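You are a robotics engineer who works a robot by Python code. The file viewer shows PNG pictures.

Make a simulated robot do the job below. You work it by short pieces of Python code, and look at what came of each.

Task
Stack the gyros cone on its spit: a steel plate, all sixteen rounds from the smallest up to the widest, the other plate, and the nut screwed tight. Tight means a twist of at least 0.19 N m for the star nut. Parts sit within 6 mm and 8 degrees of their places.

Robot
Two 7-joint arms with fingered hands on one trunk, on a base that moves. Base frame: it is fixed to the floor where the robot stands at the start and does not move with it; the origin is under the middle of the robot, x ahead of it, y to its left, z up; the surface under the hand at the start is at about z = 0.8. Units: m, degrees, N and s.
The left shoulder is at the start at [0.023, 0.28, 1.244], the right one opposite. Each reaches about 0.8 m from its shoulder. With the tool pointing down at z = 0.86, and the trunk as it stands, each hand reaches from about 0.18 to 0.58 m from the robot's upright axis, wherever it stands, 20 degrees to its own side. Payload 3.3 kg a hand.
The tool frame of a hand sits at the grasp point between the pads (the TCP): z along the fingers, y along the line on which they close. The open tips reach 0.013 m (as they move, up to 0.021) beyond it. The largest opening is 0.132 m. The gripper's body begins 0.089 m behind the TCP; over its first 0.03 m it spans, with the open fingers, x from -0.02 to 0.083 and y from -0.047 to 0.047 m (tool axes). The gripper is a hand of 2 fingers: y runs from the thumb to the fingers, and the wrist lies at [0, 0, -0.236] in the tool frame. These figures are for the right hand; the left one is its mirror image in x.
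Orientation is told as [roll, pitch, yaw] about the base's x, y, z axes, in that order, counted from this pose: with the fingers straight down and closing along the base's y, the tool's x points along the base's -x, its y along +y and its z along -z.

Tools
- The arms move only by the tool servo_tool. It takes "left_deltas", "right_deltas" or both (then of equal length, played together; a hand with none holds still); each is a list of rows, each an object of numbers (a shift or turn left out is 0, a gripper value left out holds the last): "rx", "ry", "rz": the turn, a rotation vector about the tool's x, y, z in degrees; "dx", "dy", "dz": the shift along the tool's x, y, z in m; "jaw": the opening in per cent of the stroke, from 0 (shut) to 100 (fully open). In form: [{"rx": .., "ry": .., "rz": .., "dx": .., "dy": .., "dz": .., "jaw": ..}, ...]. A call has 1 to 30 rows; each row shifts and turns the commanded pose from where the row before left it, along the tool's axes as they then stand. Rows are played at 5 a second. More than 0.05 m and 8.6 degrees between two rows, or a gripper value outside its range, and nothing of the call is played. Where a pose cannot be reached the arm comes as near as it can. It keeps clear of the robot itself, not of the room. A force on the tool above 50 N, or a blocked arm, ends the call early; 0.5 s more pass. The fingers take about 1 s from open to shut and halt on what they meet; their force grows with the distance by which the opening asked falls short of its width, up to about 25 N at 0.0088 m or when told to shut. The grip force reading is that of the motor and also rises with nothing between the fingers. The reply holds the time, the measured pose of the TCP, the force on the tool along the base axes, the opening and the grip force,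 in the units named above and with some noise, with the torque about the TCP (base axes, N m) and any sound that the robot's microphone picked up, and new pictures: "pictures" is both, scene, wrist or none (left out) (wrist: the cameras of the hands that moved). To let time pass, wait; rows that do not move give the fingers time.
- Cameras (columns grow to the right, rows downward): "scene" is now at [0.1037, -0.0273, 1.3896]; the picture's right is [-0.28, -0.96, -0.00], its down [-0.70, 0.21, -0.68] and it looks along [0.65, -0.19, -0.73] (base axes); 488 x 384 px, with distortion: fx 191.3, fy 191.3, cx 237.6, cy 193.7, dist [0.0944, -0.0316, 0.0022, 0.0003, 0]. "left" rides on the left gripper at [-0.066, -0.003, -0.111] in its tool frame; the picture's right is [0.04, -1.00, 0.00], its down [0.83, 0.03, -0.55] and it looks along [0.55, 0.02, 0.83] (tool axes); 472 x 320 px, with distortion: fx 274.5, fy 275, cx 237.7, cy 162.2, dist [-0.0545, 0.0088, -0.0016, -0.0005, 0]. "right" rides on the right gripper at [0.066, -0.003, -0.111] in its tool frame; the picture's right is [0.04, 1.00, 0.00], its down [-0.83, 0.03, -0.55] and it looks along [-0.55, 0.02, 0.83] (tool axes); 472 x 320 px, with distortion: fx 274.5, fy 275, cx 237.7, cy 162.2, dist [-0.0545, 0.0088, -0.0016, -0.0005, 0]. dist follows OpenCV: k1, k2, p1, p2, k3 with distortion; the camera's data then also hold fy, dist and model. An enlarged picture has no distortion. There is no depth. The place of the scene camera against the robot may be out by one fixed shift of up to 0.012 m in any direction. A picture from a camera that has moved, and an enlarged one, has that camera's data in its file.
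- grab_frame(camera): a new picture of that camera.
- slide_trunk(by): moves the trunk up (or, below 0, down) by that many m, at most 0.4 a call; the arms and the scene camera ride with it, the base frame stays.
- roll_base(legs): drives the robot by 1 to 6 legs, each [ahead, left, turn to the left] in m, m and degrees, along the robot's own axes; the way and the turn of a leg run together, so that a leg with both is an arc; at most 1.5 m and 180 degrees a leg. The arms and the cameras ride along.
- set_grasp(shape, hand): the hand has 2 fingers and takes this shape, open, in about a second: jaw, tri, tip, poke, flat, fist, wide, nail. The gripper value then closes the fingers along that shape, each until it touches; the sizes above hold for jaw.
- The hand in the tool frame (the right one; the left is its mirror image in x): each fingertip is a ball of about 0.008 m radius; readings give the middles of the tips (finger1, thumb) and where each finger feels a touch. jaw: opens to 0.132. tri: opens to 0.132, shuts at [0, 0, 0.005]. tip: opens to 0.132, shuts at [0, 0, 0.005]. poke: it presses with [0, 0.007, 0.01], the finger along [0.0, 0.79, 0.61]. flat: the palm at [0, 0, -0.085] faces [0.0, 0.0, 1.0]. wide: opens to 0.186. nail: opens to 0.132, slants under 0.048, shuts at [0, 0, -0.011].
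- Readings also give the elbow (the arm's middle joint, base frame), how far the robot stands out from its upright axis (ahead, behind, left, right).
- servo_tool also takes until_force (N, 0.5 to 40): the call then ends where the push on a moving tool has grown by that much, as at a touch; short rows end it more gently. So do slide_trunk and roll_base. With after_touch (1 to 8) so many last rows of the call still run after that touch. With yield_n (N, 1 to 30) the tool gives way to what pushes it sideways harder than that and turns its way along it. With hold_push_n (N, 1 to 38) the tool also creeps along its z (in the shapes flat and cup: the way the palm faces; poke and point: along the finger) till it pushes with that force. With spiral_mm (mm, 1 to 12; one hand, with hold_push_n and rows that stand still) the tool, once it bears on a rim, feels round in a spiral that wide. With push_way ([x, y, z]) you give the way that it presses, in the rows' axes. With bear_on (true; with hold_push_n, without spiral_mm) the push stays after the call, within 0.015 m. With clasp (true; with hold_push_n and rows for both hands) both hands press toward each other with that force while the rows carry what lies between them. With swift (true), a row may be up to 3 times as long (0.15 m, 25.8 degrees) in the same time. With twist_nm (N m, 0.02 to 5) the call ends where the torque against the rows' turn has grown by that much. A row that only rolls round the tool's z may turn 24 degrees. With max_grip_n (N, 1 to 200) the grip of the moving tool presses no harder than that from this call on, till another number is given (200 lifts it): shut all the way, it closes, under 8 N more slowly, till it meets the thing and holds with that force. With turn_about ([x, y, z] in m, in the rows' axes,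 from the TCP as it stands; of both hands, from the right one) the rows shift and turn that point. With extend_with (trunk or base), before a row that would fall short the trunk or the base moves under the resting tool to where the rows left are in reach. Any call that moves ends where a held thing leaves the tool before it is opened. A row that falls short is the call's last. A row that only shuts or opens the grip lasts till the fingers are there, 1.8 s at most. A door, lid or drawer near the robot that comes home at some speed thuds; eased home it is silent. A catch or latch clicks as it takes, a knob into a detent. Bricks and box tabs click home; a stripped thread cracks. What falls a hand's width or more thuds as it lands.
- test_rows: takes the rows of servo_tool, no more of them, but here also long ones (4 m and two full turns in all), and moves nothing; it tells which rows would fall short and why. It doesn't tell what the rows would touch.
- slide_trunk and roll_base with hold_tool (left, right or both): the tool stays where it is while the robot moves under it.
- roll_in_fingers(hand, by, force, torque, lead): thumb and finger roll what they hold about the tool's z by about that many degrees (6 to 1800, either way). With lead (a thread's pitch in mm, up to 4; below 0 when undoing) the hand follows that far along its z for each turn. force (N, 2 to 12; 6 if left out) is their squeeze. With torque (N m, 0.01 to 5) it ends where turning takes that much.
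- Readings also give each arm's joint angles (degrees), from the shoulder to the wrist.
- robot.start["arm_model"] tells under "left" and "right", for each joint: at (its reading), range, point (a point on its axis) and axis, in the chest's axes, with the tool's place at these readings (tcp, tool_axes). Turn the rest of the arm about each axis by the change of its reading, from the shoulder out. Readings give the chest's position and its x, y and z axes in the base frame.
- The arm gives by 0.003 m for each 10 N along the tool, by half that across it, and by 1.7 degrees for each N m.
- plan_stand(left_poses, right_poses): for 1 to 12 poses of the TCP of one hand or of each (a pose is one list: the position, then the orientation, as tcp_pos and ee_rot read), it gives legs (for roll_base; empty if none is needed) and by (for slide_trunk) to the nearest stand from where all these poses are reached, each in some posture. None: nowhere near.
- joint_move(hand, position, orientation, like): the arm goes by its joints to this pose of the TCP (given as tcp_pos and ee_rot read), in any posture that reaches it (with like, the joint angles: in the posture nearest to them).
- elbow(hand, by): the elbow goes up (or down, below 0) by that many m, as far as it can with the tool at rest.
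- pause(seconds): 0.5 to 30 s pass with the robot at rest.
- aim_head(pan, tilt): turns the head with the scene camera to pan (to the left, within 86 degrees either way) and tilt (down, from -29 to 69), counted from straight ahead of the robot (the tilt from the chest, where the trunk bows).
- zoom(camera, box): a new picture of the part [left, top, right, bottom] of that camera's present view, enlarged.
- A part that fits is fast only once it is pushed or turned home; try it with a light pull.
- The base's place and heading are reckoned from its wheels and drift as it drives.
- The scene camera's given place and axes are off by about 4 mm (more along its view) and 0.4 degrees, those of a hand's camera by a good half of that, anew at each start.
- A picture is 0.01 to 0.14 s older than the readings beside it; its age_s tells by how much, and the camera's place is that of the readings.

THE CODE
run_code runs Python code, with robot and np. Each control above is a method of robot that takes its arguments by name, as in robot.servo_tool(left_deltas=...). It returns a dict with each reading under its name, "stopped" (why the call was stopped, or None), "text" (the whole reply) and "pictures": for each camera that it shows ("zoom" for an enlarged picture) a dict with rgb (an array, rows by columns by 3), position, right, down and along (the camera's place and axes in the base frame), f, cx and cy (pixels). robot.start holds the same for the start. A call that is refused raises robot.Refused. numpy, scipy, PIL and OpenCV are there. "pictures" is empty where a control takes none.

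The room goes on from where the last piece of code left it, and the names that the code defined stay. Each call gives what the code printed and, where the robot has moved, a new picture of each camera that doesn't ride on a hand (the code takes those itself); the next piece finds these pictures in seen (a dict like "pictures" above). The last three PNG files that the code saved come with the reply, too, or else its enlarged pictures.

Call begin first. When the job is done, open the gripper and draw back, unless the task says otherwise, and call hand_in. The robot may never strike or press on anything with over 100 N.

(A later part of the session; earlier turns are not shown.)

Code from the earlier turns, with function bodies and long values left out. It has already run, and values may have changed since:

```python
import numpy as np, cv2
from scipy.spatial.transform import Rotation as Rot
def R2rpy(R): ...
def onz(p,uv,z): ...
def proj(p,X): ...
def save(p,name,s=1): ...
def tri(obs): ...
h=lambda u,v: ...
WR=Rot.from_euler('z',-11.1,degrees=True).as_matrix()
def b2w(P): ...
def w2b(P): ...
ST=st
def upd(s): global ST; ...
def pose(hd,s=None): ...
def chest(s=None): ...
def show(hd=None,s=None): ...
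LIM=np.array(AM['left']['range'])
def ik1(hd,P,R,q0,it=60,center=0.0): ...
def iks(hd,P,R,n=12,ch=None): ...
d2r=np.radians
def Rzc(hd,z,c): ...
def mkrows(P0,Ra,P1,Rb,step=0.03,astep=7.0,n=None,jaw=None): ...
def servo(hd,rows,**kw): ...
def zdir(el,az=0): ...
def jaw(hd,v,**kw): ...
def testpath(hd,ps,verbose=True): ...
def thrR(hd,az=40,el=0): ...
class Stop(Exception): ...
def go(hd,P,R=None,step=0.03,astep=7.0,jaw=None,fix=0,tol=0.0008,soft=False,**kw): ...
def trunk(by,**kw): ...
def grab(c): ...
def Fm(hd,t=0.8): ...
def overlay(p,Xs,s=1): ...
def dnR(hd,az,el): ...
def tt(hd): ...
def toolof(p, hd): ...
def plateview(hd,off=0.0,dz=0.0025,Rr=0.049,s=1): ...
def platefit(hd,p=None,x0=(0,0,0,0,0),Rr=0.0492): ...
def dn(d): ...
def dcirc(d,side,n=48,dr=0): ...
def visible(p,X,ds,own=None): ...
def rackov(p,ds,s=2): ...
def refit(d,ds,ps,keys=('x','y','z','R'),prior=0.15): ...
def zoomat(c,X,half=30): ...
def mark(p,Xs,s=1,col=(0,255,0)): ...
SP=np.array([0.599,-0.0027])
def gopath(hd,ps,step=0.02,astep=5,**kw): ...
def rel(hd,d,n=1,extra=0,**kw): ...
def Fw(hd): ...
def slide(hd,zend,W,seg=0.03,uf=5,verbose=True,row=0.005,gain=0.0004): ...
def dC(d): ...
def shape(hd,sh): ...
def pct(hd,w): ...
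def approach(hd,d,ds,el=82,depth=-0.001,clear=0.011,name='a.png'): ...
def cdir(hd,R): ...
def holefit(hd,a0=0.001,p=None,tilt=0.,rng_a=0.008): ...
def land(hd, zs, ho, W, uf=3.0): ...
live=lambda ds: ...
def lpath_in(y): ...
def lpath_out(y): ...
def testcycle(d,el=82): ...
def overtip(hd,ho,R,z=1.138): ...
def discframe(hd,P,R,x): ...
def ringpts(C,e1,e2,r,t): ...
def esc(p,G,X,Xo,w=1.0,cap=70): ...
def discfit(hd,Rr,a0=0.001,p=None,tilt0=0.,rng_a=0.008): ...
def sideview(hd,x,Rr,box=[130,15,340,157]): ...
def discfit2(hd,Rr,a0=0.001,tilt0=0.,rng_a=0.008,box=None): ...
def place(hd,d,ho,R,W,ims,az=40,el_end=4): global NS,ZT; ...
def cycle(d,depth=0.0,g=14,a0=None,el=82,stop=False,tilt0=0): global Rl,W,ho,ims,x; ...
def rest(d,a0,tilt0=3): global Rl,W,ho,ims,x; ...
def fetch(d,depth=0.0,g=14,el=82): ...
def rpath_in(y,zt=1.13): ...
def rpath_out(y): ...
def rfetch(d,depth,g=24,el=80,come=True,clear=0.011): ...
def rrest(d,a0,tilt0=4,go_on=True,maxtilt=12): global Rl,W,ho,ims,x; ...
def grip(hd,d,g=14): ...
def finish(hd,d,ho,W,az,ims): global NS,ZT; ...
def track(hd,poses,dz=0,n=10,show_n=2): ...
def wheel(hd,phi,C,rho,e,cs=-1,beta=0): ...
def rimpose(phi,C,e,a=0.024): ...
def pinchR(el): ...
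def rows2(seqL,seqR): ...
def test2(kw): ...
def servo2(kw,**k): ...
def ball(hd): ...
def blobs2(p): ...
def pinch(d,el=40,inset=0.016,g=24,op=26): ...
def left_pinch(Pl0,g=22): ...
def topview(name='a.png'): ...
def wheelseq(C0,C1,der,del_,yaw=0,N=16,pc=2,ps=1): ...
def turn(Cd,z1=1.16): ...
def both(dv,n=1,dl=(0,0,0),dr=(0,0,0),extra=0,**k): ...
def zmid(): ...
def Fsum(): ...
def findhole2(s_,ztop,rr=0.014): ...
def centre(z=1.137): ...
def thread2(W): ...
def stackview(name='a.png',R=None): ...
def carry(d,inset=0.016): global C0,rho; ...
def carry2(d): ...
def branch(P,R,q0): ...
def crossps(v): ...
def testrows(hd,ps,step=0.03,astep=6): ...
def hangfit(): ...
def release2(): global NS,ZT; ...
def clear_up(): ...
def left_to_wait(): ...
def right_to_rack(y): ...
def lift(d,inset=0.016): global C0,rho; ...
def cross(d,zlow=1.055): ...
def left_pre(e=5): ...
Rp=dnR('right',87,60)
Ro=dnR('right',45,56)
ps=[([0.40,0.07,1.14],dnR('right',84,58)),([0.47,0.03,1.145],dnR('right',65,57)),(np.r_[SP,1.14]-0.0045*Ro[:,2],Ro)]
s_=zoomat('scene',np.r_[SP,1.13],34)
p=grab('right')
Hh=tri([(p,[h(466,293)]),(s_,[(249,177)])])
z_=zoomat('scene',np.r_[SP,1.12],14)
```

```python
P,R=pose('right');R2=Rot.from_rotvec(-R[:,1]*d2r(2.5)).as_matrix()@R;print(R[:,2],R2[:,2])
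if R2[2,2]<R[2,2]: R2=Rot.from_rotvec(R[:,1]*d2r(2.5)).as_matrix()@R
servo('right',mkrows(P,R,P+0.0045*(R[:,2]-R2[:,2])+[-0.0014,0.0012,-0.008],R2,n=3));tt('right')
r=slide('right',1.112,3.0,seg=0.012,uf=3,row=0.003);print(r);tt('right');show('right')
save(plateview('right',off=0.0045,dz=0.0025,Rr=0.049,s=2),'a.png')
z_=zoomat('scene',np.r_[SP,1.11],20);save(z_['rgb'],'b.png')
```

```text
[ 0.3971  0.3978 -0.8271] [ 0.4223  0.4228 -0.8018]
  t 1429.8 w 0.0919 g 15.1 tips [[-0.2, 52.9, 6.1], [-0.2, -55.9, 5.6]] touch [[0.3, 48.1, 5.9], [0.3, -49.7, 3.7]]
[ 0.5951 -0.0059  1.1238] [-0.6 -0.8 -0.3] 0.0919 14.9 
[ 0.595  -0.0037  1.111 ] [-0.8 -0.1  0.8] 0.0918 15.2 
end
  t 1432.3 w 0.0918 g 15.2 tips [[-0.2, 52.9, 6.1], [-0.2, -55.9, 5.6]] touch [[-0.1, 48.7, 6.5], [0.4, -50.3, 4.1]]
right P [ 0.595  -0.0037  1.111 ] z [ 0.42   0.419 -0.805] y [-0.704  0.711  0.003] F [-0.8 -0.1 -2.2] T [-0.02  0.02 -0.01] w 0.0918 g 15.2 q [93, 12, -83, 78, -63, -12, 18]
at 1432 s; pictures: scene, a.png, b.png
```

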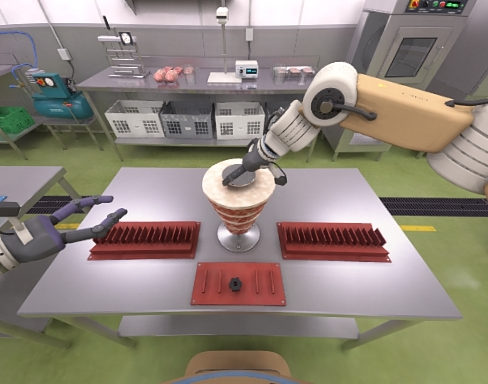

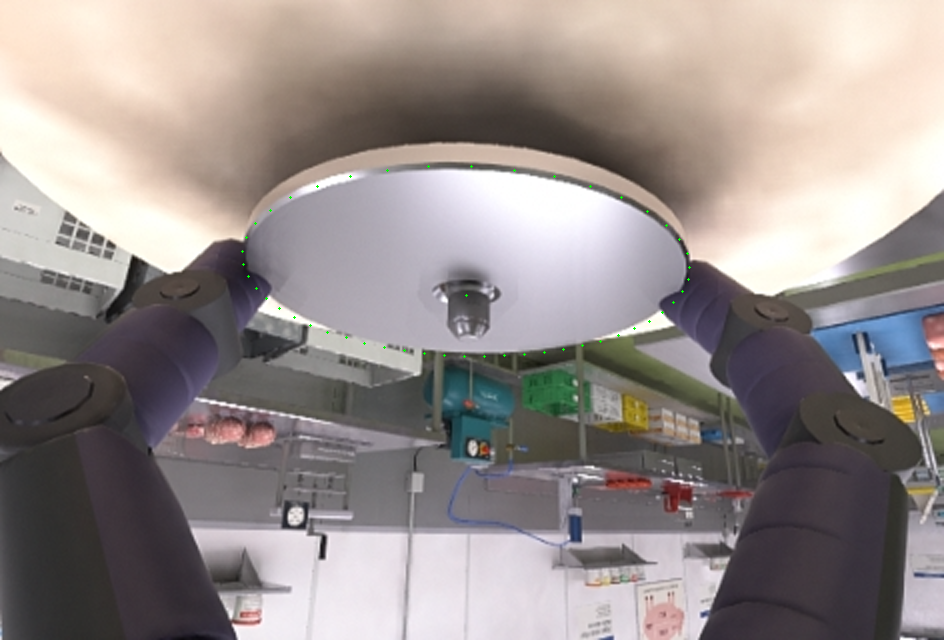

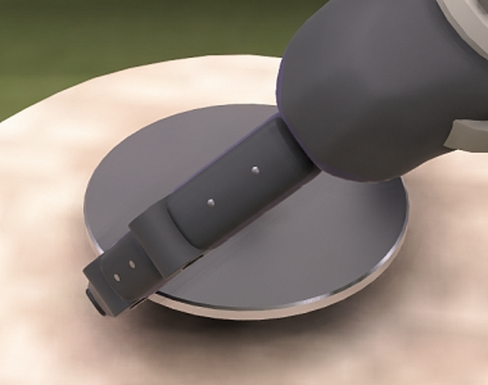

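```python
r=slide('right',1.0985,3.0,seg=0.007,uf=3,row=0.002);print(r);tt('right');show('right');print(Fm('right',0.5))
save(plateview('right',off=0.0045,dz=0.0025,Rr=0.049,s=2),'a.png')
z_=zoomat('scene',np.r_[SP,1.10],20);save(z_['rgb'],'b.png')
```

```text
[ 0.5943 -0.0054  1.1033] [-0.8  0.8  0.5] 0.0919 14.4 
[ 0.5963 -0.0036  1.1007] [-1.5  0.8  2.3] 0.0918 15.1 stopped in row 3 (right hand): the force on the tool changed
[ 0.5959 -0.0041  1.1007] [-0.7 -0.7  0.9] 0.0918 14.8 stopped in row 2 (right hand): the force on the tool changed
[ 0.5966 -0.0047  1.1026] [-0.8  0.9  0.2] 0.0922 14.9 stopped in row 2 (right hand): the force on the tool changed
[ 0.5968 -0.0052  1.1026] [-2.2  2.6  2.7] 0.0924 14.4 stopped in row 3 (right hand): the force on the tool changed
blocked
  t 1438.0 w 0.0924 g 14.4 tips [[0.2, 53.8, 6.3], [-0.1, -55.5, 4.8]] touch [[0.8, 50.5, 6.7], [-0.6, -50.6, 3.2]]
right P [ 0.5968 -0.0052  1.1026] z [ 0.421  0.42  -0.804] y [-0.702  0.712  0.004] F [-2.2  2.6 -0.3] T [ 0.1   0.08 -0.02] w 0.0924 g 14.4 q [92, 12, -83, 78, -62, -12, 17]
STOPPED stopped in row 3 (right hand): the force on the tool changed by as much as was asked; the commanded pose now lies on the row's line, as far along as the tool got
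[-1.6361  2.0025 -0.55  ]
at 1439 s; pictures: scene, a.png, b.png
```

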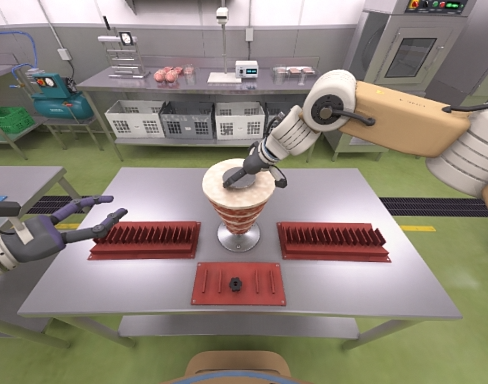

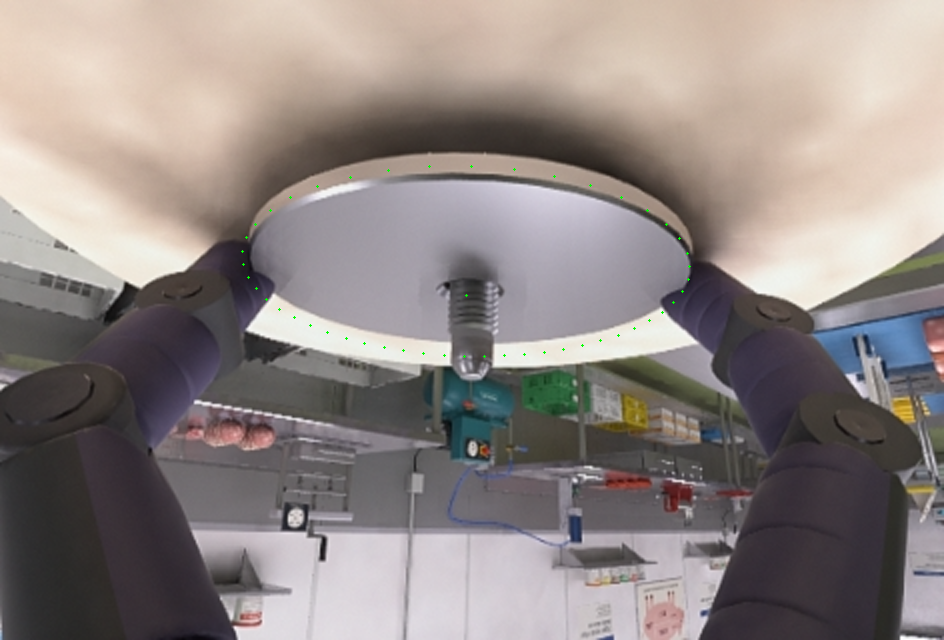

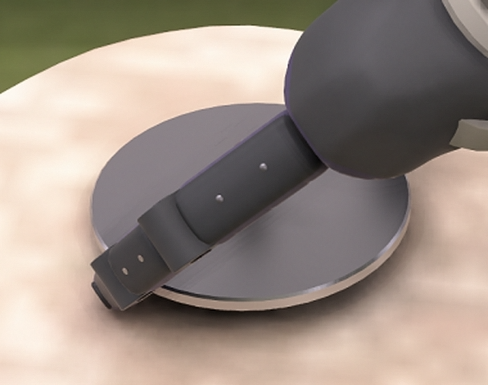

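```python
rel('right',[0,0,0.0015],n=1)
servo('right',[dict(jaw=77),{},{}],max_grip_n=200);print(Fw('right'));servo('right',[dict(jaw=85),{}]);print(Fw('right'),ST['text'][-200:])
rel('right',[0,0,0.012],n=3);p=grab('right');save(cv2.resize(p['rgb'],None,fx=2,fy=2,interpolation=cv2.INTER_CUBIC),'a.png')
rel('right',[0,0,0.04],n=3)
P,R=pose('right');go('right',P+[-0.06,-0.08,0.01],R);show('right')
z_=zoomat('scene',np.r_[SP,1.10],20);save(z_['rgb'],'b.png')
```

```text
[-0.6888 -0.6447  0.5   ]
[-0.4292  0.6291 -0.1   ] 11.0]
stands out: [0.6, 0.282, 0.64, 0.376]
chest position: [0.0795, -0.1366, 1.317]
chest axes: [[0.9814, -0.1919, -0.0082], [0.1919, 0.9814, -0.0017], [0.0084, 0.0, 1.0]]
head pan, tilt: [0.0, 45.0]
right P [ 0.5345 -0.0858  1.1673] z [ 0.424  0.421 -0.802] y [-0.703  0.711  0.001] F [ 0.5 -0.3  0.8] T [-0.01 -0.02  0.  ] w 0.1129 g 0.0 q [103, 30, -82, 106, -70, -6, 33]
at 1444 s; pictures: scene, a.png, b.png
```

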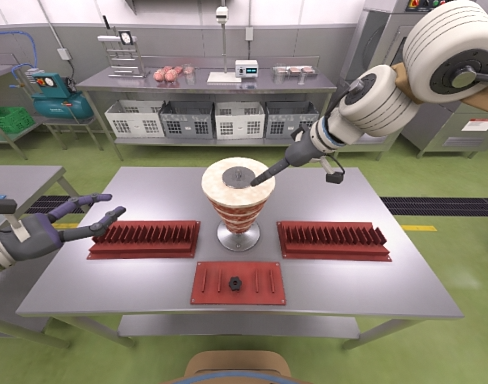

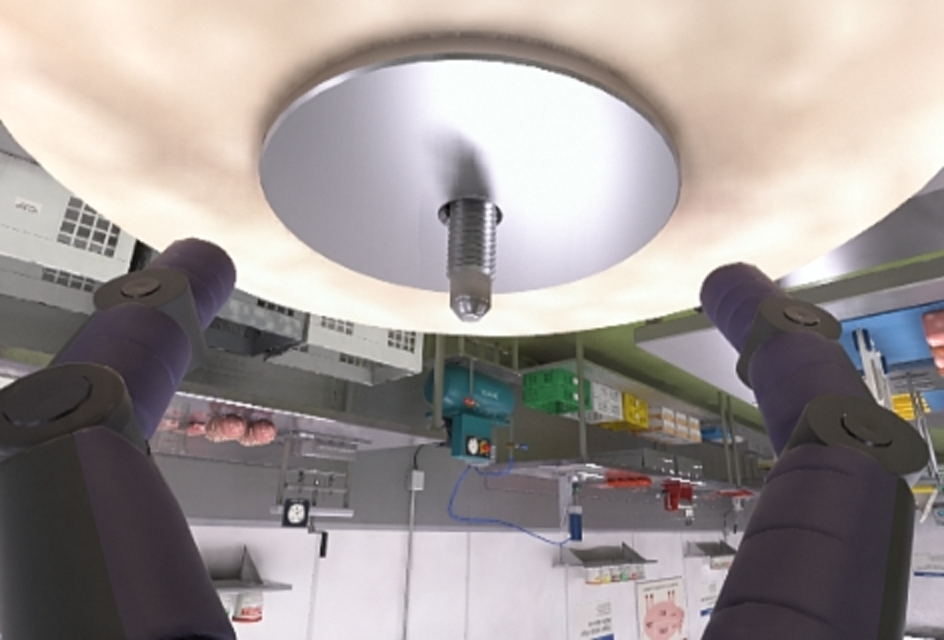

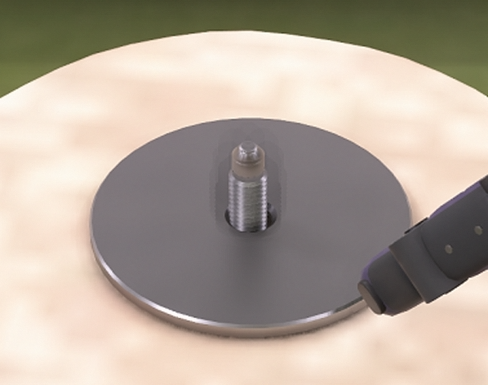

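```python
def downR(hd,az): # camera toward azimuth az
    return Rzc(hd,[0,0,-1],[np.cos(d2r(az)),np.sin(d2r(az)),0])
cc,Mc=chest();print(cc,Mc.round(3),ST['robot x, y, heading'],ST['stands out'],ST['trunk travel left (down, up)'])
def bestm(hd,P,R,ch,n=6):
    best=None
    for q in iks(hd,np.array(P),R,n=n,ch=ch):
        m=np.minimum(q-LIM[:,0],LIM[:,1]-q)[:6].min()
        if best is None or m>best[0]: best=(round(m),np.round(q).astype(int).tolist())
    return best
for yaw,dy in((0,0),(0,0.1),(0,0.2),(0,0.28),(15,0.05),(30,0.0)):
    for z in(1.25,1.32,1.40):
        Q=Rot.from_euler('z',yaw,degrees=True).as_matrix();ch=(np.array([cc[0],cc[1]+dy,z]),Q@Mc)
        print(yaw,dy,z,bestm('right',np.r_[SP,1.125],downR('right',-135),ch))
t=robot.plan_stand(right_poses=[list(w2b(np.r_[SP,1.125]))+R2rpy(WR@downR('right',a)).tolist() for a in(-135,-45,135)]);print(t['text'][:500])
```

```text
[0.0635 0.0025 1.3108] [[ 1.    -0.001  0.008]
 [ 0.001  1.     0.001]
 [-0.008 -0.001  1.   ]] [0.0712, -0.1379, -11.0] [0.538, 0.282, 0.639, 0.461] [-0.591, 0.169]
0 0 1.25 None
0 0 1.32 None
0 0 1.4 None
0 0.1 1.25 (6, [96, -16, 9, 12, -23, -109, -96])
0 0.1 1.32 (2, [77, -18, 2, 36, -15, -113, -104])
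0 0.1 1.4 None
0 0.2 1.25 (2, [99, -2, 18, 4, -54, -111, -78])
0 0.2 1.32 (3, [91, -2, 13, 5, -65, -104, -69])
0 0.2 1.4 (1, [62, -8, 7, 50, -25, -114, -108])
0 0.28 1.25 (0, [98, -5, -21, 5, 60, -115, 169])
0 0.28 1.32 (4, [91, -6, -15, 6, 70, -106, 162])
0 0.28 1.4 (9, [80, 8, 6, 11, -70, -94, -73])
15 0.05 1.25 None
15 0.05 1.32 (10, [116, -1, -137, 49, -70, 50, 19])
15 0.05 1.4 (12, [104, 2, -126, 48, -72, 34, 18])
30 0.0 1.25 (8, [131, 14, -135, 69, -76, 48, 30])
30 0.0 1.32 (10, [121, 20, -126, 75, -74, 34, 35])
30 0.0 1.4 (12, [108, 23, -120, 76, -72, 22, 36])
legs: [[0.0, 0.0, 30.0]]
by: 0.0
at 1444 s; pictures: scene
```

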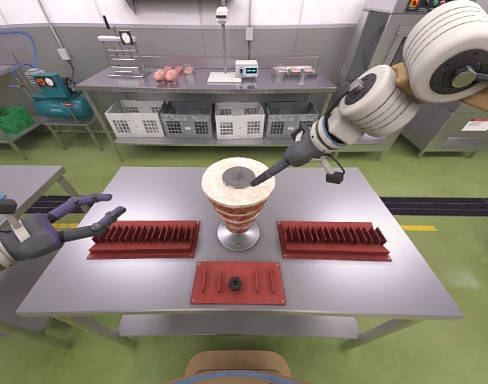

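```python
r=robot.aim_head(pan=0,tilt=69);upd(r);p=grab('scene');save(cv2.resize(p['rgb'],None,fx=2,fy=2,interpolation=cv2.INTER_CUBIC),'a.png')
r=robot.aim_head(pan=70,tilt=69);upd(r);p2=grab('scene');save(cv2.resize(p2['rgb'],None,fx=2,fy=2,interpolation=cv2.INTER_CUBIC),'b.png')
r=robot.aim_head(pan=-70,tilt=69);upd(r);p3=grab('scene');save(cv2.resize(p3['rgb'],None,fx=2,fy=2,interpolation=cv2.INTER_CUBIC),'c.png')
upd(robot.aim_head(pan=0,tilt=45));print(p['position'],p2['position'],p3['position'])
```

```text
[ 0.1319 -0.0001  1.4293] [0.0974 0.0559 1.4293] [ 0.091  -0.0517  1.4295]
at 1452 s; pictures: scene, a.png, b.png, c.png
```

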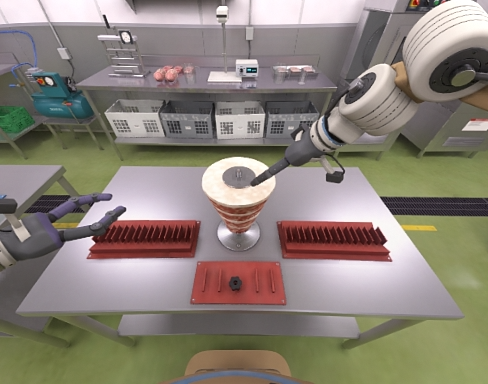

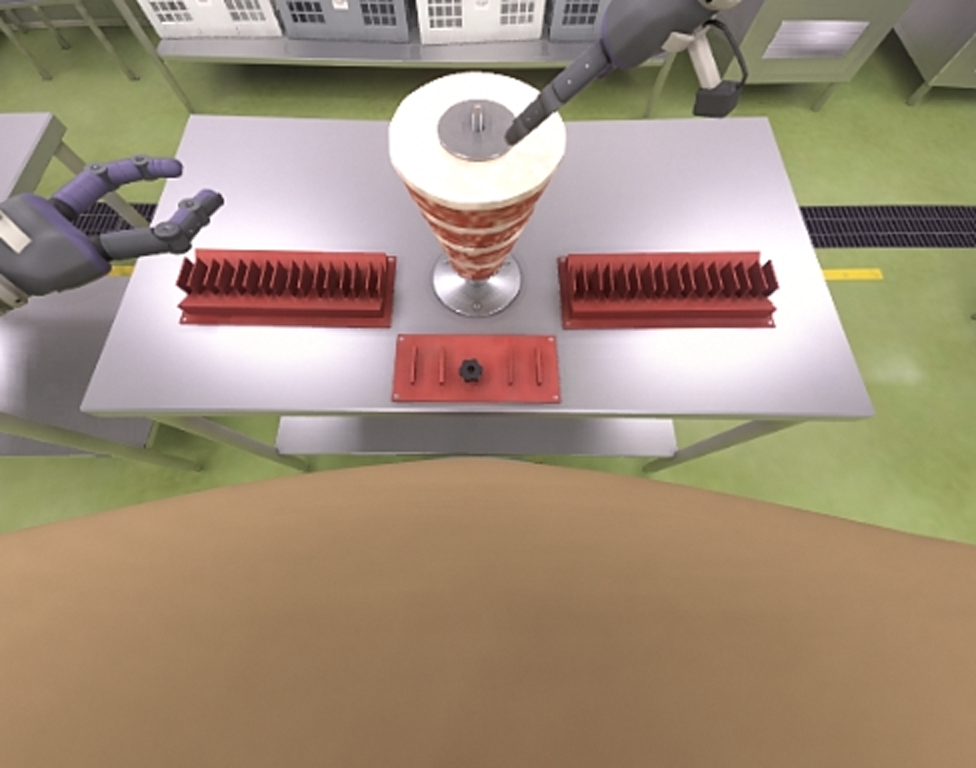

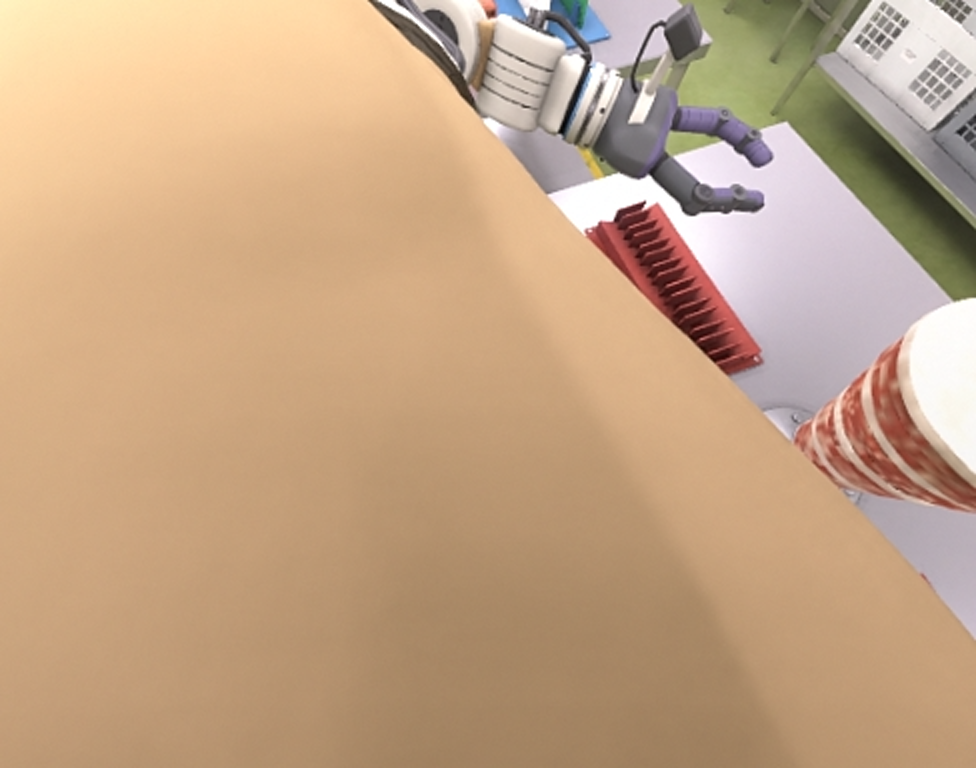

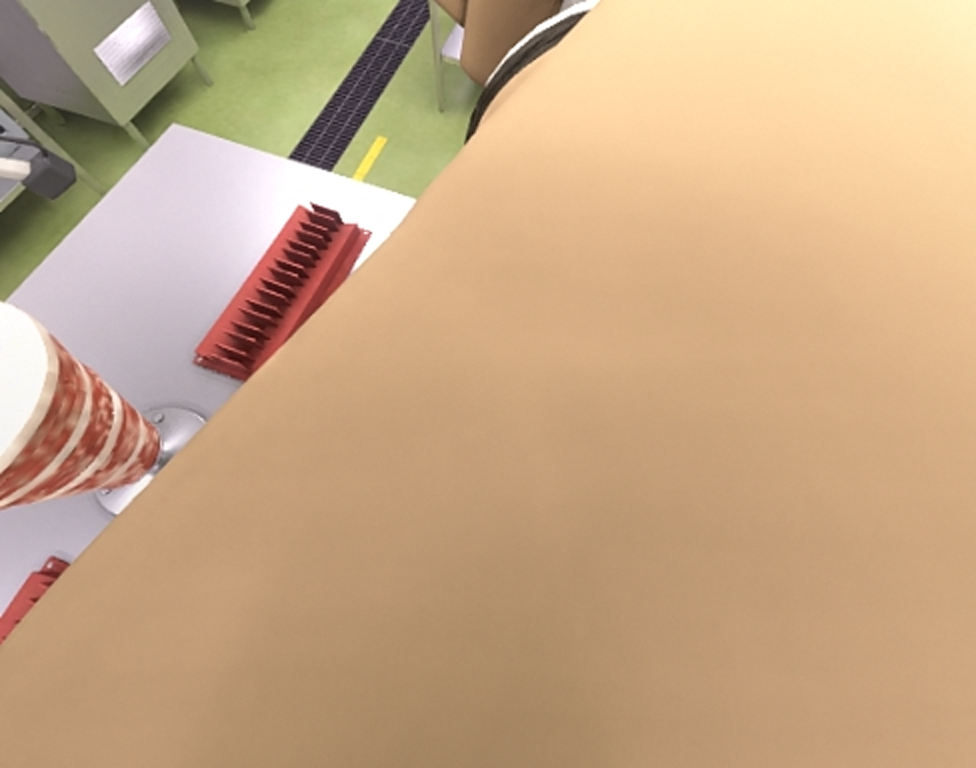

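```python
Rl=downR('left',90)
ps=[([0.38,0.34,1.08],thrR('left',60,50)),([0.27,0.36,0.98],Rl)]
t=testrows('left',ps);print(t)
if 'every' in t[0]:
    gopath('left',ps,step=0.035,astep=8)
    jaw('left',100);pl=grab('left');save(cv2.resize(pl['rgb'],None,fx=2,fy=2,interpolation=cv2.INTER_CUBIC),'a.png');show('left')
```

```text
('left hand would fall short: row 11, 12, 13, 14, 15, 16, 17, 18, 19, 20, 21, 22, 23, 24, 25, 26, 27, 28, 29, 30 (row 11: joint 7 at its end (1 is at the shoulder); short by 0.005 m and 6.0 degrees; the last pose is in reach with the trunk moved by 0.05 m; with extend_with the robot looks for a place from which the rows are in reach)', 34)
at 1452 s; pictures: scene
```

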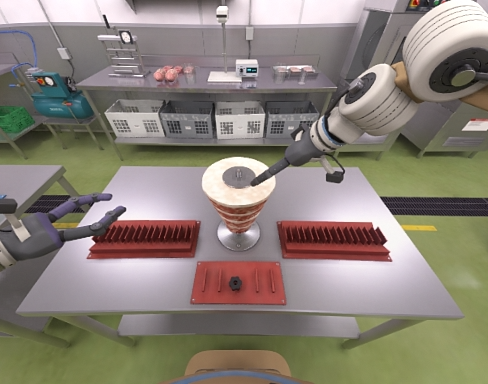

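```python
ps=[([0.44,0.30,1.13],Rzc('left',zdir(15,-25),[0,1,0])),([0.36,0.34,1.03],Rzc('left',zdir(55,-10),[0,1,0])),([0.27,0.36,0.95],Rl)]
print(testpath('left',ps,False))
try:
    gopath('left',ps,step=0.04,astep=8.4)
    jaw('left',100);pl=grab('left');save(cv2.resize(pl['rgb'],None,fx=2,fy=2,interpolation=cv2.INTER_CUBIC),'a.png');show('left')
except Stop as e: print(e)
```

```text
left hand would fall short: row 1, 2, 3 (row 1: joint 7 at its end (1 is at the shoulder); short by 0.027 m and 76.0 degrees; another posture of the arm reaches the last pose; with extend_with the robot looks for a place from which the rows are in reach)
left hand would fall short: row 4, 5, 6, 7, 8, 9, 10, 11, 12, 13, 17 (row 4: joint 7 at its end (1 is at the shoulder); short by 0.003 m and 6.0 degrees; another posture of the arm reaches the last pose; with extend_with the robot looks for a place from which the rows are in reach)
left fingertips at the last pose, as now bent (base frame): [[0.324, 0.179, 0.945], [0.379, 0.169, 0.945]]
at 1452 s; pictures: scene
```

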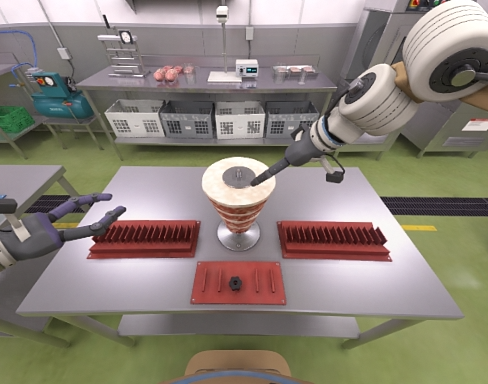

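```python
ps=[([0.44,0.30,1.13],Rzc('left',zdir(20,-25),[0,-1,0.1])),([0.40,0.33,1.06],Rzc('left',zdir(50,-10),[0,0,-1])),([0.27,0.36,0.95],Rl)]
print(testpath('left',ps,False))
try:
    gopath('left',ps,step=0.04,astep=8.4)
    jaw('left',100);pl=grab('left');save(cv2.resize(pl['rgb'],None,fx=2,fy=2,interpolation=cv2.INTER_CUBIC),'a.png');show('left')
except Stop as e: print(e)
```

```text
left hand would fall short: row 1, 2, 3 (row 1: joint 4 at its end (1 is at the shoulder); short by 0.007 m and 16.0 degrees; another posture of the arm reaches the last pose; with extend_with the robot looks for a place from which the rows are in reach)
left hand would fall short: row 8, 19, 20, 21 (row 8: joint 4 at its end (1 is at the shoulder); short by 0.004 m and 8.0 degrees; another posture of the arm reaches the last pose; with extend_with the robot looks for a place from which the rows are in reach)
left fingertips at the last pose, as now bent (base frame): [[0.346, 0.162, 0.963], [0.402, 0.165, 0.967]]
at 1452 s; pictures: scene
```

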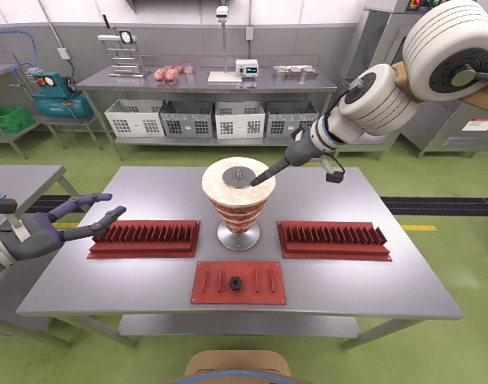

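```python
ps=[([0.52,0.33,1.08],Rzc('left',zdir(20,-25),[0,-1,0.1])),([0.48,0.42,1.0],Rzc('left',zdir(50,-5),[0,0,-1])),([0.28,0.52,0.90],Rl)]
print(testpath('left',ps,False))
try:
    gopath('left',ps,step=0.04,astep=8.4)
    jaw('left',100);pl=grab('left');save(cv2.resize(pl['rgb'],None,fx=2,fy=2,interpolation=cv2.INTER_CUBIC),'a.png');show('left')
except Stop as e: print(e)
```

```text
every row is in reach
left P [0.2833 0.523  0.9017] z [-0.002  0.002 -1.   ] y [-1.     0.002  0.002] F [ 0.2 -0.3 -1.1] T [ 0.02 -0.03  0.02] w 0.1312 g 0.1 q [30, 89, -56, 109, -66, -9, -72]
at 1460 s; pictures: scene, a.png
```

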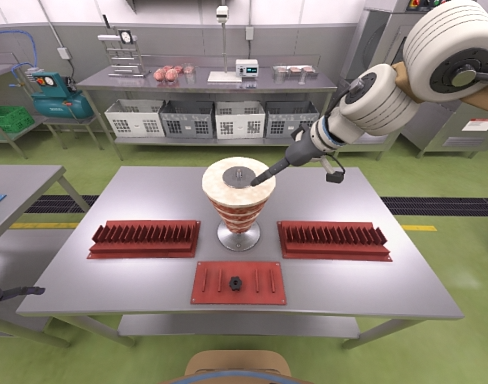

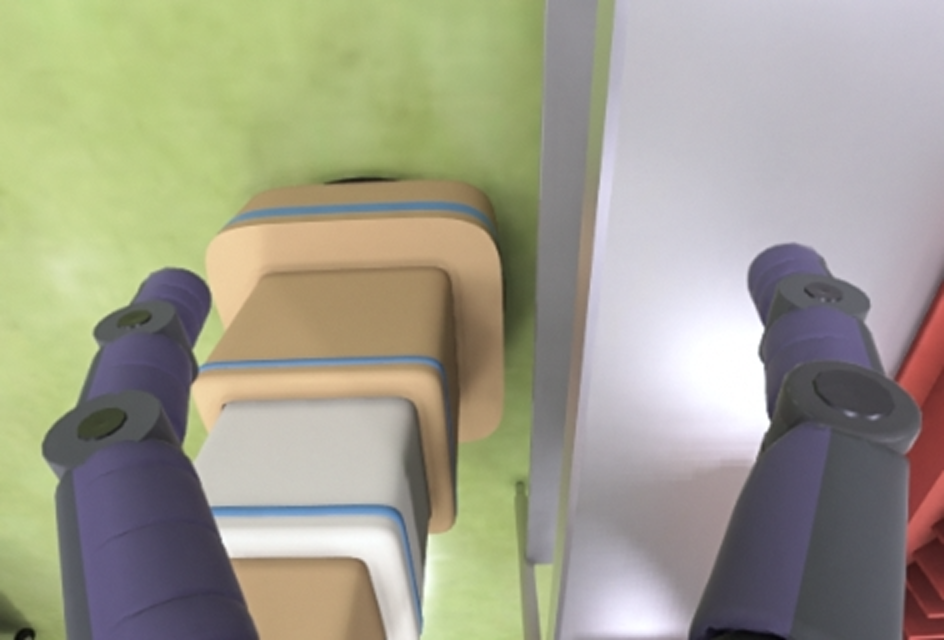

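```python
bc=b2w([0.0713,-0.138,0]);print(bc)
pts=[(360,219),(440,217),(470,222),(490,236),(499,260),(503,340),(502,410),(495,432),(478,440),(460,442),(260,224),(225,232),(208,255),(210,290)]
for z in(0.15,0.2,0.25,0.3):
    X=onz(pl,[h(*q) for q in pts],z);print(z,(X[:,:2]-bc[:2]).round(3).tolist())
ps_=grab('scene')
for z in(0.15,0.2,0.25,0.3):
    print('shelf',z,onz(pl,[h(546,10),h(537,300),h(527,555)],z)[:,:2].round(3).tolist(),onz(ps_,[(117,335),(359,335)],z)[:,:2].round(3).tolist())
print('table edge',onz(pl,[h(612,10),h(560,600)],0.8))
for z in(0.45,0.5,0.55,0.6): print('col1',z,(onz(pl,[h(330,366),h(420,365),h(443,385),h(452,520),h(440,531),h(200,385)],z)[:,:2]-bc[:2]).round(3).tolist())
```

```text
[0.0562 0.0008 0.    ]
0.15 [[0.02, 0.237], [0.154, 0.235], [0.203, 0.224], [0.236, 0.197], [0.251, 0.152], [0.256, -0.019], [0.252, -0.198], [0.236, -0.261], [0.198, -0.284], [0.158, -0.289], [-0.151, 0.236], [-0.215, 0.224], [-0.258, 0.182], [-0.276, 0.113]]
0.2 [[0.032, 0.257], [0.158, 0.255], [0.205, 0.245], [0.236, 0.22], [0.249, 0.177], [0.254, 0.016], [0.25, -0.152], [0.235, -0.212], [0.2, -0.233], [0.162, -0.238], [-0.129, 0.256], [-0.19, 0.245], [-0.23, 0.206], [-0.247, 0.14]]
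0.25 [[0.044, 0.278], [0.162, 0.276], [0.206, 0.266], [0.235, 0.243], [0.248, 0.202], [0.252, 0.052], [0.249, -0.107], [0.235, -0.163], [0.201, -0.183], [0.166, -0.187], [-0.107, 0.277], [-0.164, 0.266], [-0.202, 0.229], [-0.218, 0.168]]
0.3 [[0.056, 0.298], [0.167, 0.296], [0.208, 0.287], [0.235, 0.265], [0.247, 0.228], [0.251, 0.087], [0.247, -0.061], [0.234, -0.113], [0.203, -0.132], [0.17, -0.136], [-0.085, 0.297], [-0.138, 0.287], [-0.174, 0.253], [-0.189, 0.195]]
shelf 0.15 [[0.378, 0.534], [0.375, 0.069], [0.368, -0.715]] [[0.392, 0.651], [0.393, -0.652]]
shelf 0.2 [[0.373, 0.537], [0.37, 0.099], [0.363, -0.639]] [[0.383, 0.626], [0.385, -0.627]]
shelf 0.25 [[0.367, 0.54], [0.364, 0.129], [0.358, -0.563]] [[0.374, 0.601], [0.376, -0.602]]
shelf 0.3 [[0.362, 0.543], [0.359, 0.159], [0.353, -0.488]] [[0.365, 0.576], [0.367, -0.577]]
table edge [[0.3288 0.5742 0.8   ]
 [0.3281 0.215  0.8   ]]
col1 0.45 [[0.022, 0.16], [0.139, 0.158], [0.166, 0.123], [0.16, -0.16], [0.138, -0.188], [-0.16, 0.134]]
col1 0.5 [[0.04, 0.198], [0.146, 0.196], [0.171, 0.165], [0.166, -0.093], [0.146, -0.119], [-0.125, 0.175]]
col1 0.55 [[0.059, 0.236], [0.154, 0.234], [0.177, 0.206], [0.172, -0.026], [0.154, -0.049], [-0.091, 0.215]]
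col1 0.6 [[0.077, 0.275], [0.162, 0.273], [0.182, 0.248], [0.178, 0.04], [0.162, 0.02], [-0.056, 0.256]]
at 1460 s; pictures: none, as the robot has not moved
```

```python
def bestA(P,R,ch,seeds=([110,20,-120,75,-70,25,30],[90,10,-100,60,-70,10,20],[60,10,0,50,-60,-100,-70])):
    best=None
    for s0 in seeds:
        q,e=ik1('right',ch[1].T@(np.array(P)-ch[0]),ch[1].T@R,np.array(s0,float),center=0.3,it=50)
        if e<1e-3:
            m=np.minimum(q-LIM[:,0],LIM[:,1]-q)[:6].min()
            if best is None or m>best[0]: best=(round(m),np.round(q).astype(int).tolist())
    return best
for yaw,dx in((15,-0.015),(25,-0.035),(35,-0.045),(45,-0.05)):
    for dy in(0,0.1,0.2):
        out=[]
        for z in(1.36,1.45):
            Q=Rot.from_euler('z',yaw,degrees=True).as_matrix();ch=(np.array([cc[0]+dx,cc[1]+dy,z]),Q@Mc)
            out.append(bestA(np.r_[SP,1.125],downR('right',-135),ch))
        print(yaw,dx,dy,out)
```

```text
15 -0.015 0 [(8, [85, -8, 8, 10, -61, -100, -52]), (15, [72, -8, -2, 19, -52, -91, -60])]
15 -0.015 0.1 [(11, [110, 8, -129, 52, -73, 38, 12]), (12, [97, 9, -120, 47, -72, 25, 9])]
15 -0.015 0.2 [(9, [113, 26, -126, 64, -75, 30, 6]), (12, [98, 28, -117, 61, -72, 18, 4])]
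25 -0.035 0 [(12, [109, 5, -134, 45, -72, 43, 20]), (13, [96, 5, -125, 38, -71, 30, 16])]
25 -0.035 0.1 [(9, [114, 27, -126, 68, -75, 29, 18]), (12, [99, 29, -117, 65, -72, 17, 17])]
25 -0.035 0.2 [(6, [118, 43, -126, 76, -78, 23, 9]), (10, [100, 46, -116, 74, -74, 12, 8])]
35 -0.045 0 [(9, [114, 27, -126, 68, -75, 29, 28]), (12, [99, 29, -117, 65, -72, 17, 26])]
35 -0.045 0.1 [(6, [119, 46, -126, 83, -78, 21, 24]), (10, [101, 48, -116, 81, -74, 10, 22])]
35 -0.045 0.2 [(0, [126, 62, -129, 88, -84, 17, 11]), (6, [102, 65, -114, 86, -78, 6, 10])]
45 -0.05 0 [(5, [120, 47, -125, 85, -79, 21, 35]), (10, [102, 49, -116, 83, -74, 9, 33])]
45 -0.05 0.1 [(0, [130, 64, -131, 96, -84, 16, 27]), (6, [103, 68, -113, 94, -78, 4, 25])]
45 -0.05 0.2 [None, (0, [98, 85, -104, 95, -84, 0, 10])]
at 1460 s; pictures: none, as the robot has not moved
```

```python
trunk(0.11);show()
r=upd(robot.roll_base(legs=[[-0.035,0.08,0]]));print(r['stopped'],r['robot x, y, heading'])
r=upd(robot.roll_base(legs=[[0,0,10]]));print(r['stopped'],r['robot x, y, heading'])
pl=grab('left');save(cv2.resize(pl['rgb'],None,fx=2,fy=2,interpolation=cv2.INTER_CUBIC),'a.png');show()
```

```text
left P [0.2814 0.521  1.0095] z [-0.002  0.002 -1.   ] y [-1.    -0.     0.002] F [0.5 0.8 0. ] T [-0.02  0.03 -0.01] w 0.1312 g 0.2 q [33, 89, -59, 110, -66, -9, -71]
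right P [ 0.5362 -0.085   1.275 ] z [ 0.42   0.419 -0.805] y [-0.704  0.711  0.003] F [ 0.5  0.6 -0.1] T [0.01 0.   0.03] w 0.1129 g 0.0 q [93, 28, -67, 103, -82, -10, 29]
None [0.0562, -0.0536, -11.4]
None [0.0518, -0.051, -0.9]
left P [0.1528 0.6296 1.0105] z [-0.004  0.001 -1.   ] y [-0.984 -0.175  0.003] F [-0.  -0.4  1. ] T [ 0.    0.   -0.02] w 0.1312 g 0.1 q [33, 89, -59, 110, -66, -9, -71]
right P [0.5091 0.0766 1.2747] z [ 0.343  0.488 -0.803] y [-0.816  0.578  0.003] F [ 1.  -0.4 -0.3] T [0.01 0.02 0.  ] w 0.1129 g 0.2 q [93, 28, -67, 103, -82, -10, 29]
at 1465 s; pictures: scene, a.png
```

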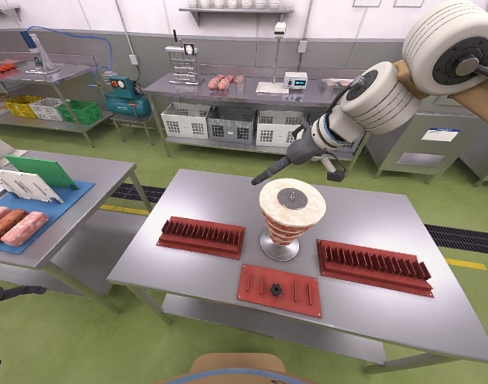

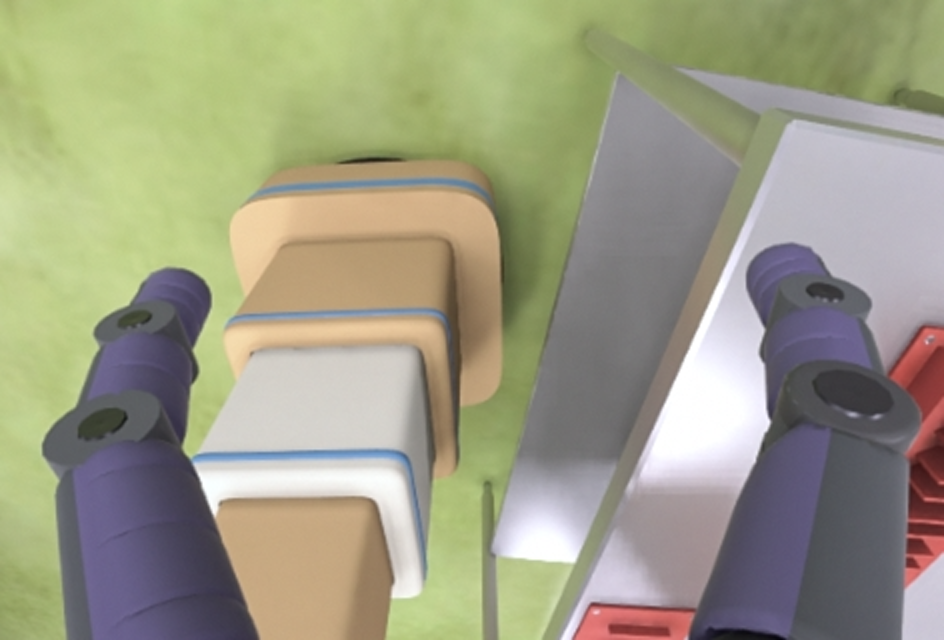

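```python
r=upd(robot.roll_base(legs=[[0,0,10]]));print(r['stopped'],r['robot x, y, heading'])
pl=grab('left');save(cv2.resize(pl['rgb'],None,fx=2,fy=2,interpolation=cv2.INTER_CUBIC),'a.png')
upd(robot.aim_head(pan=-28,tilt=45));show()
s_=zoomat('scene',np.r_[SP,1.10],22);save(overlay(s_,np.array([np.r_[SP,z] for z in np.arange(1.09,1.1201,0.005)]),2),'b.png')
ch=chest();print(ch[0],bestA(np.r_[SP,1.125],downR('right',-135),ch),bestA([0.3945,0.008,0.828],downR('right',-135),(ch[0]-[0,0,0.12],ch[1])))
```

```text
None [0.056, -0.0503, 9.1]
left P [0.0544 0.644  1.0101] z [-0.002 -0.001 -1.   ] y [-0.938 -0.347  0.002] F [ 1.  -0.1 -0.6] T [0.02 0.02 0.02] w 0.1312 g 0.0 q [33, 89, -59, 110, -66, -9, -71]
right P [0.5022 0.1621 1.2743] z [ 0.249  0.54  -0.804] y [-0.906  0.423  0.004] F [ 0.5 -1.3  0.1] T [-0.    0.01 -0.01] w 0.1129 g 0.0 q [93, 28, -67, 103, -82, -10, 29]
[0.0277 0.0837 1.4176] (11, [101, 13, -123, 49, -73, 28, 12]) (17, [74, 25, -109, 98, -67, -18, 47])
at 1468 s; pictures: scene, a.png, b.png
```

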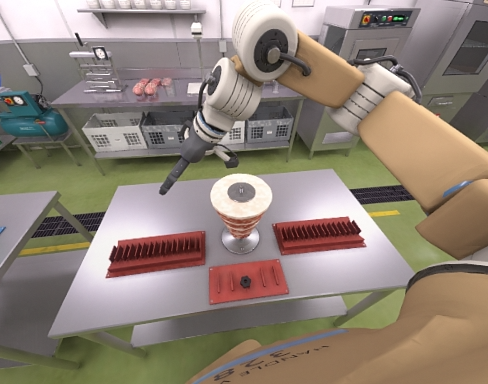

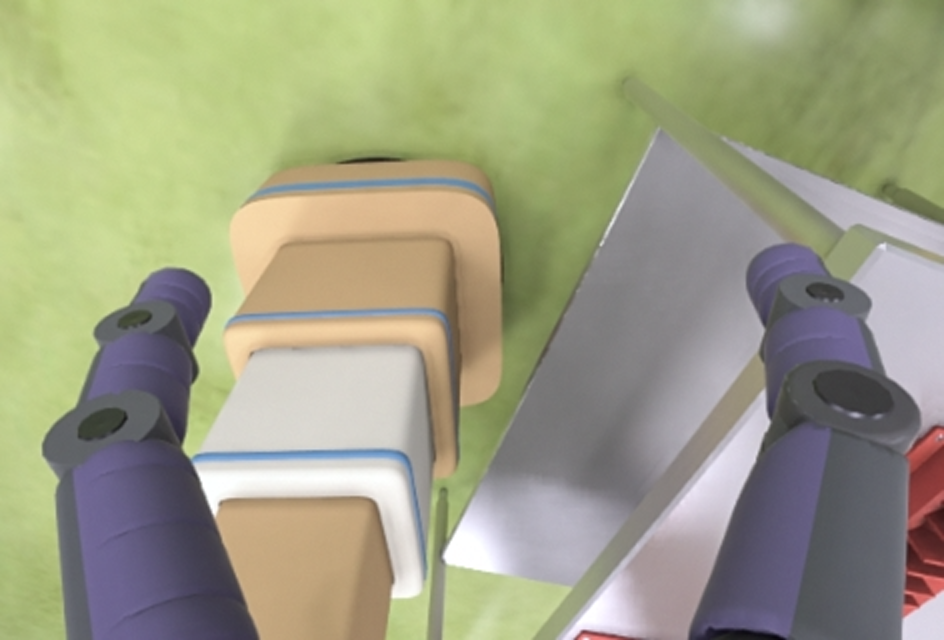

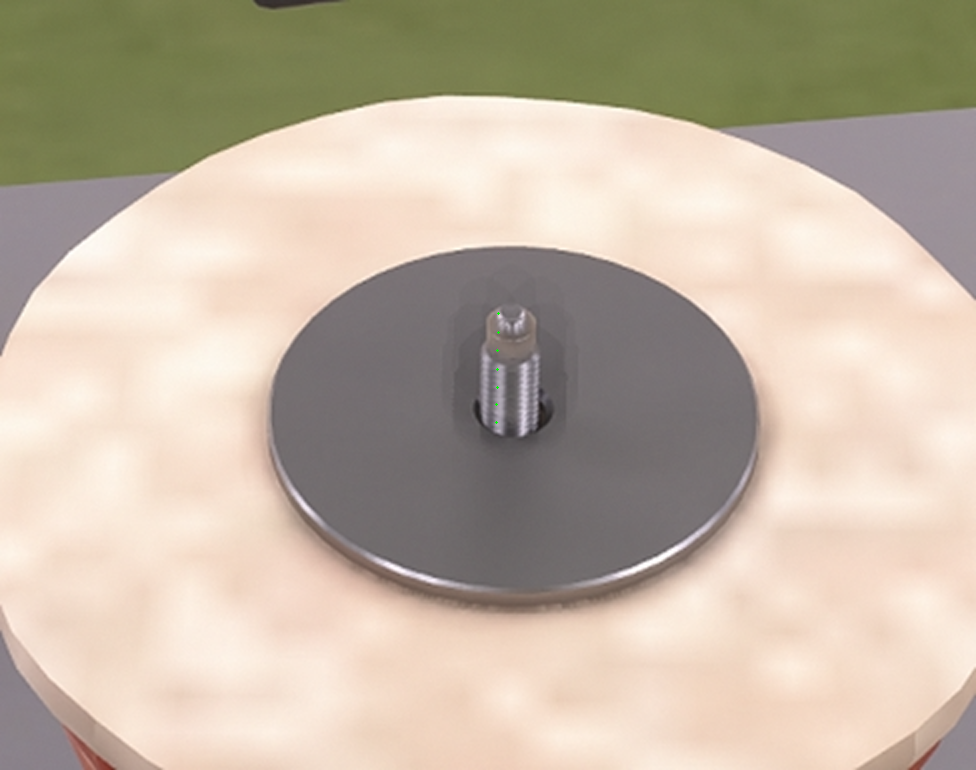

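```python
Rd=downR('right',-135)
ps=[([0.57,0.03,1.2],downR('right',-125)),(np.r_[SP,1.16],Rd)]
print(testpath('right',ps,False));gopath('right',ps,step=0.03,astep=6);show('right')
def obsL(az=55,r=0.16,z=1.125,el=36): return (np.r_[SP+r*np.array([-np.cos(d2r(az)),np.sin(d2r(az))]),z],dnR('left',az,el))
ps=[([0.25,0.55,1.03],downR('left',140)),([0.42,0.35,1.08],dnR('left',30,55)),obsL()]
print(testpath('left',ps,False))
gopath('left',ps,step=0.035,astep=8);show('left')
zl=zoomat('left',np.r_[SP,1.105],27);save(cv2.resize(zl['rgb'],None,fx=2,fy=2,interpolation=cv2.INTER_CUBIC),'a.png')
zr=zoomat('right',np.r_[SP,1.11],40);save(cv2.resize(zr['rgb'],None,fx=2,fy=2,interpolation=cv2.INTER_CUBIC),'b.png')
```

```text
every row is in reach
right P [ 0.5991 -0.0028  1.159 ] z [ 0.004  0.001 -1.   ] y [-0.706  0.708 -0.002] F [ 0.2 -0.2 -0.7] T [ 0.01 -0.01 -0.01] w 0.1129 g 0.1 q [107, 14, -125, 53, -74, 32, 14]
every row is in reach
left P [0.507  0.128  1.1222] z [ 0.465 -0.66  -0.589] y [-0.819 -0.574 -0.003] F [-0.1 -0.   0.6] T [-0.05 -0.02  0.01] w 0.1312 g 0.0 q [72, 7, -86, 73, -33, -2, -21]
at 1477 s; pictures: scene, a.png, b.png
```

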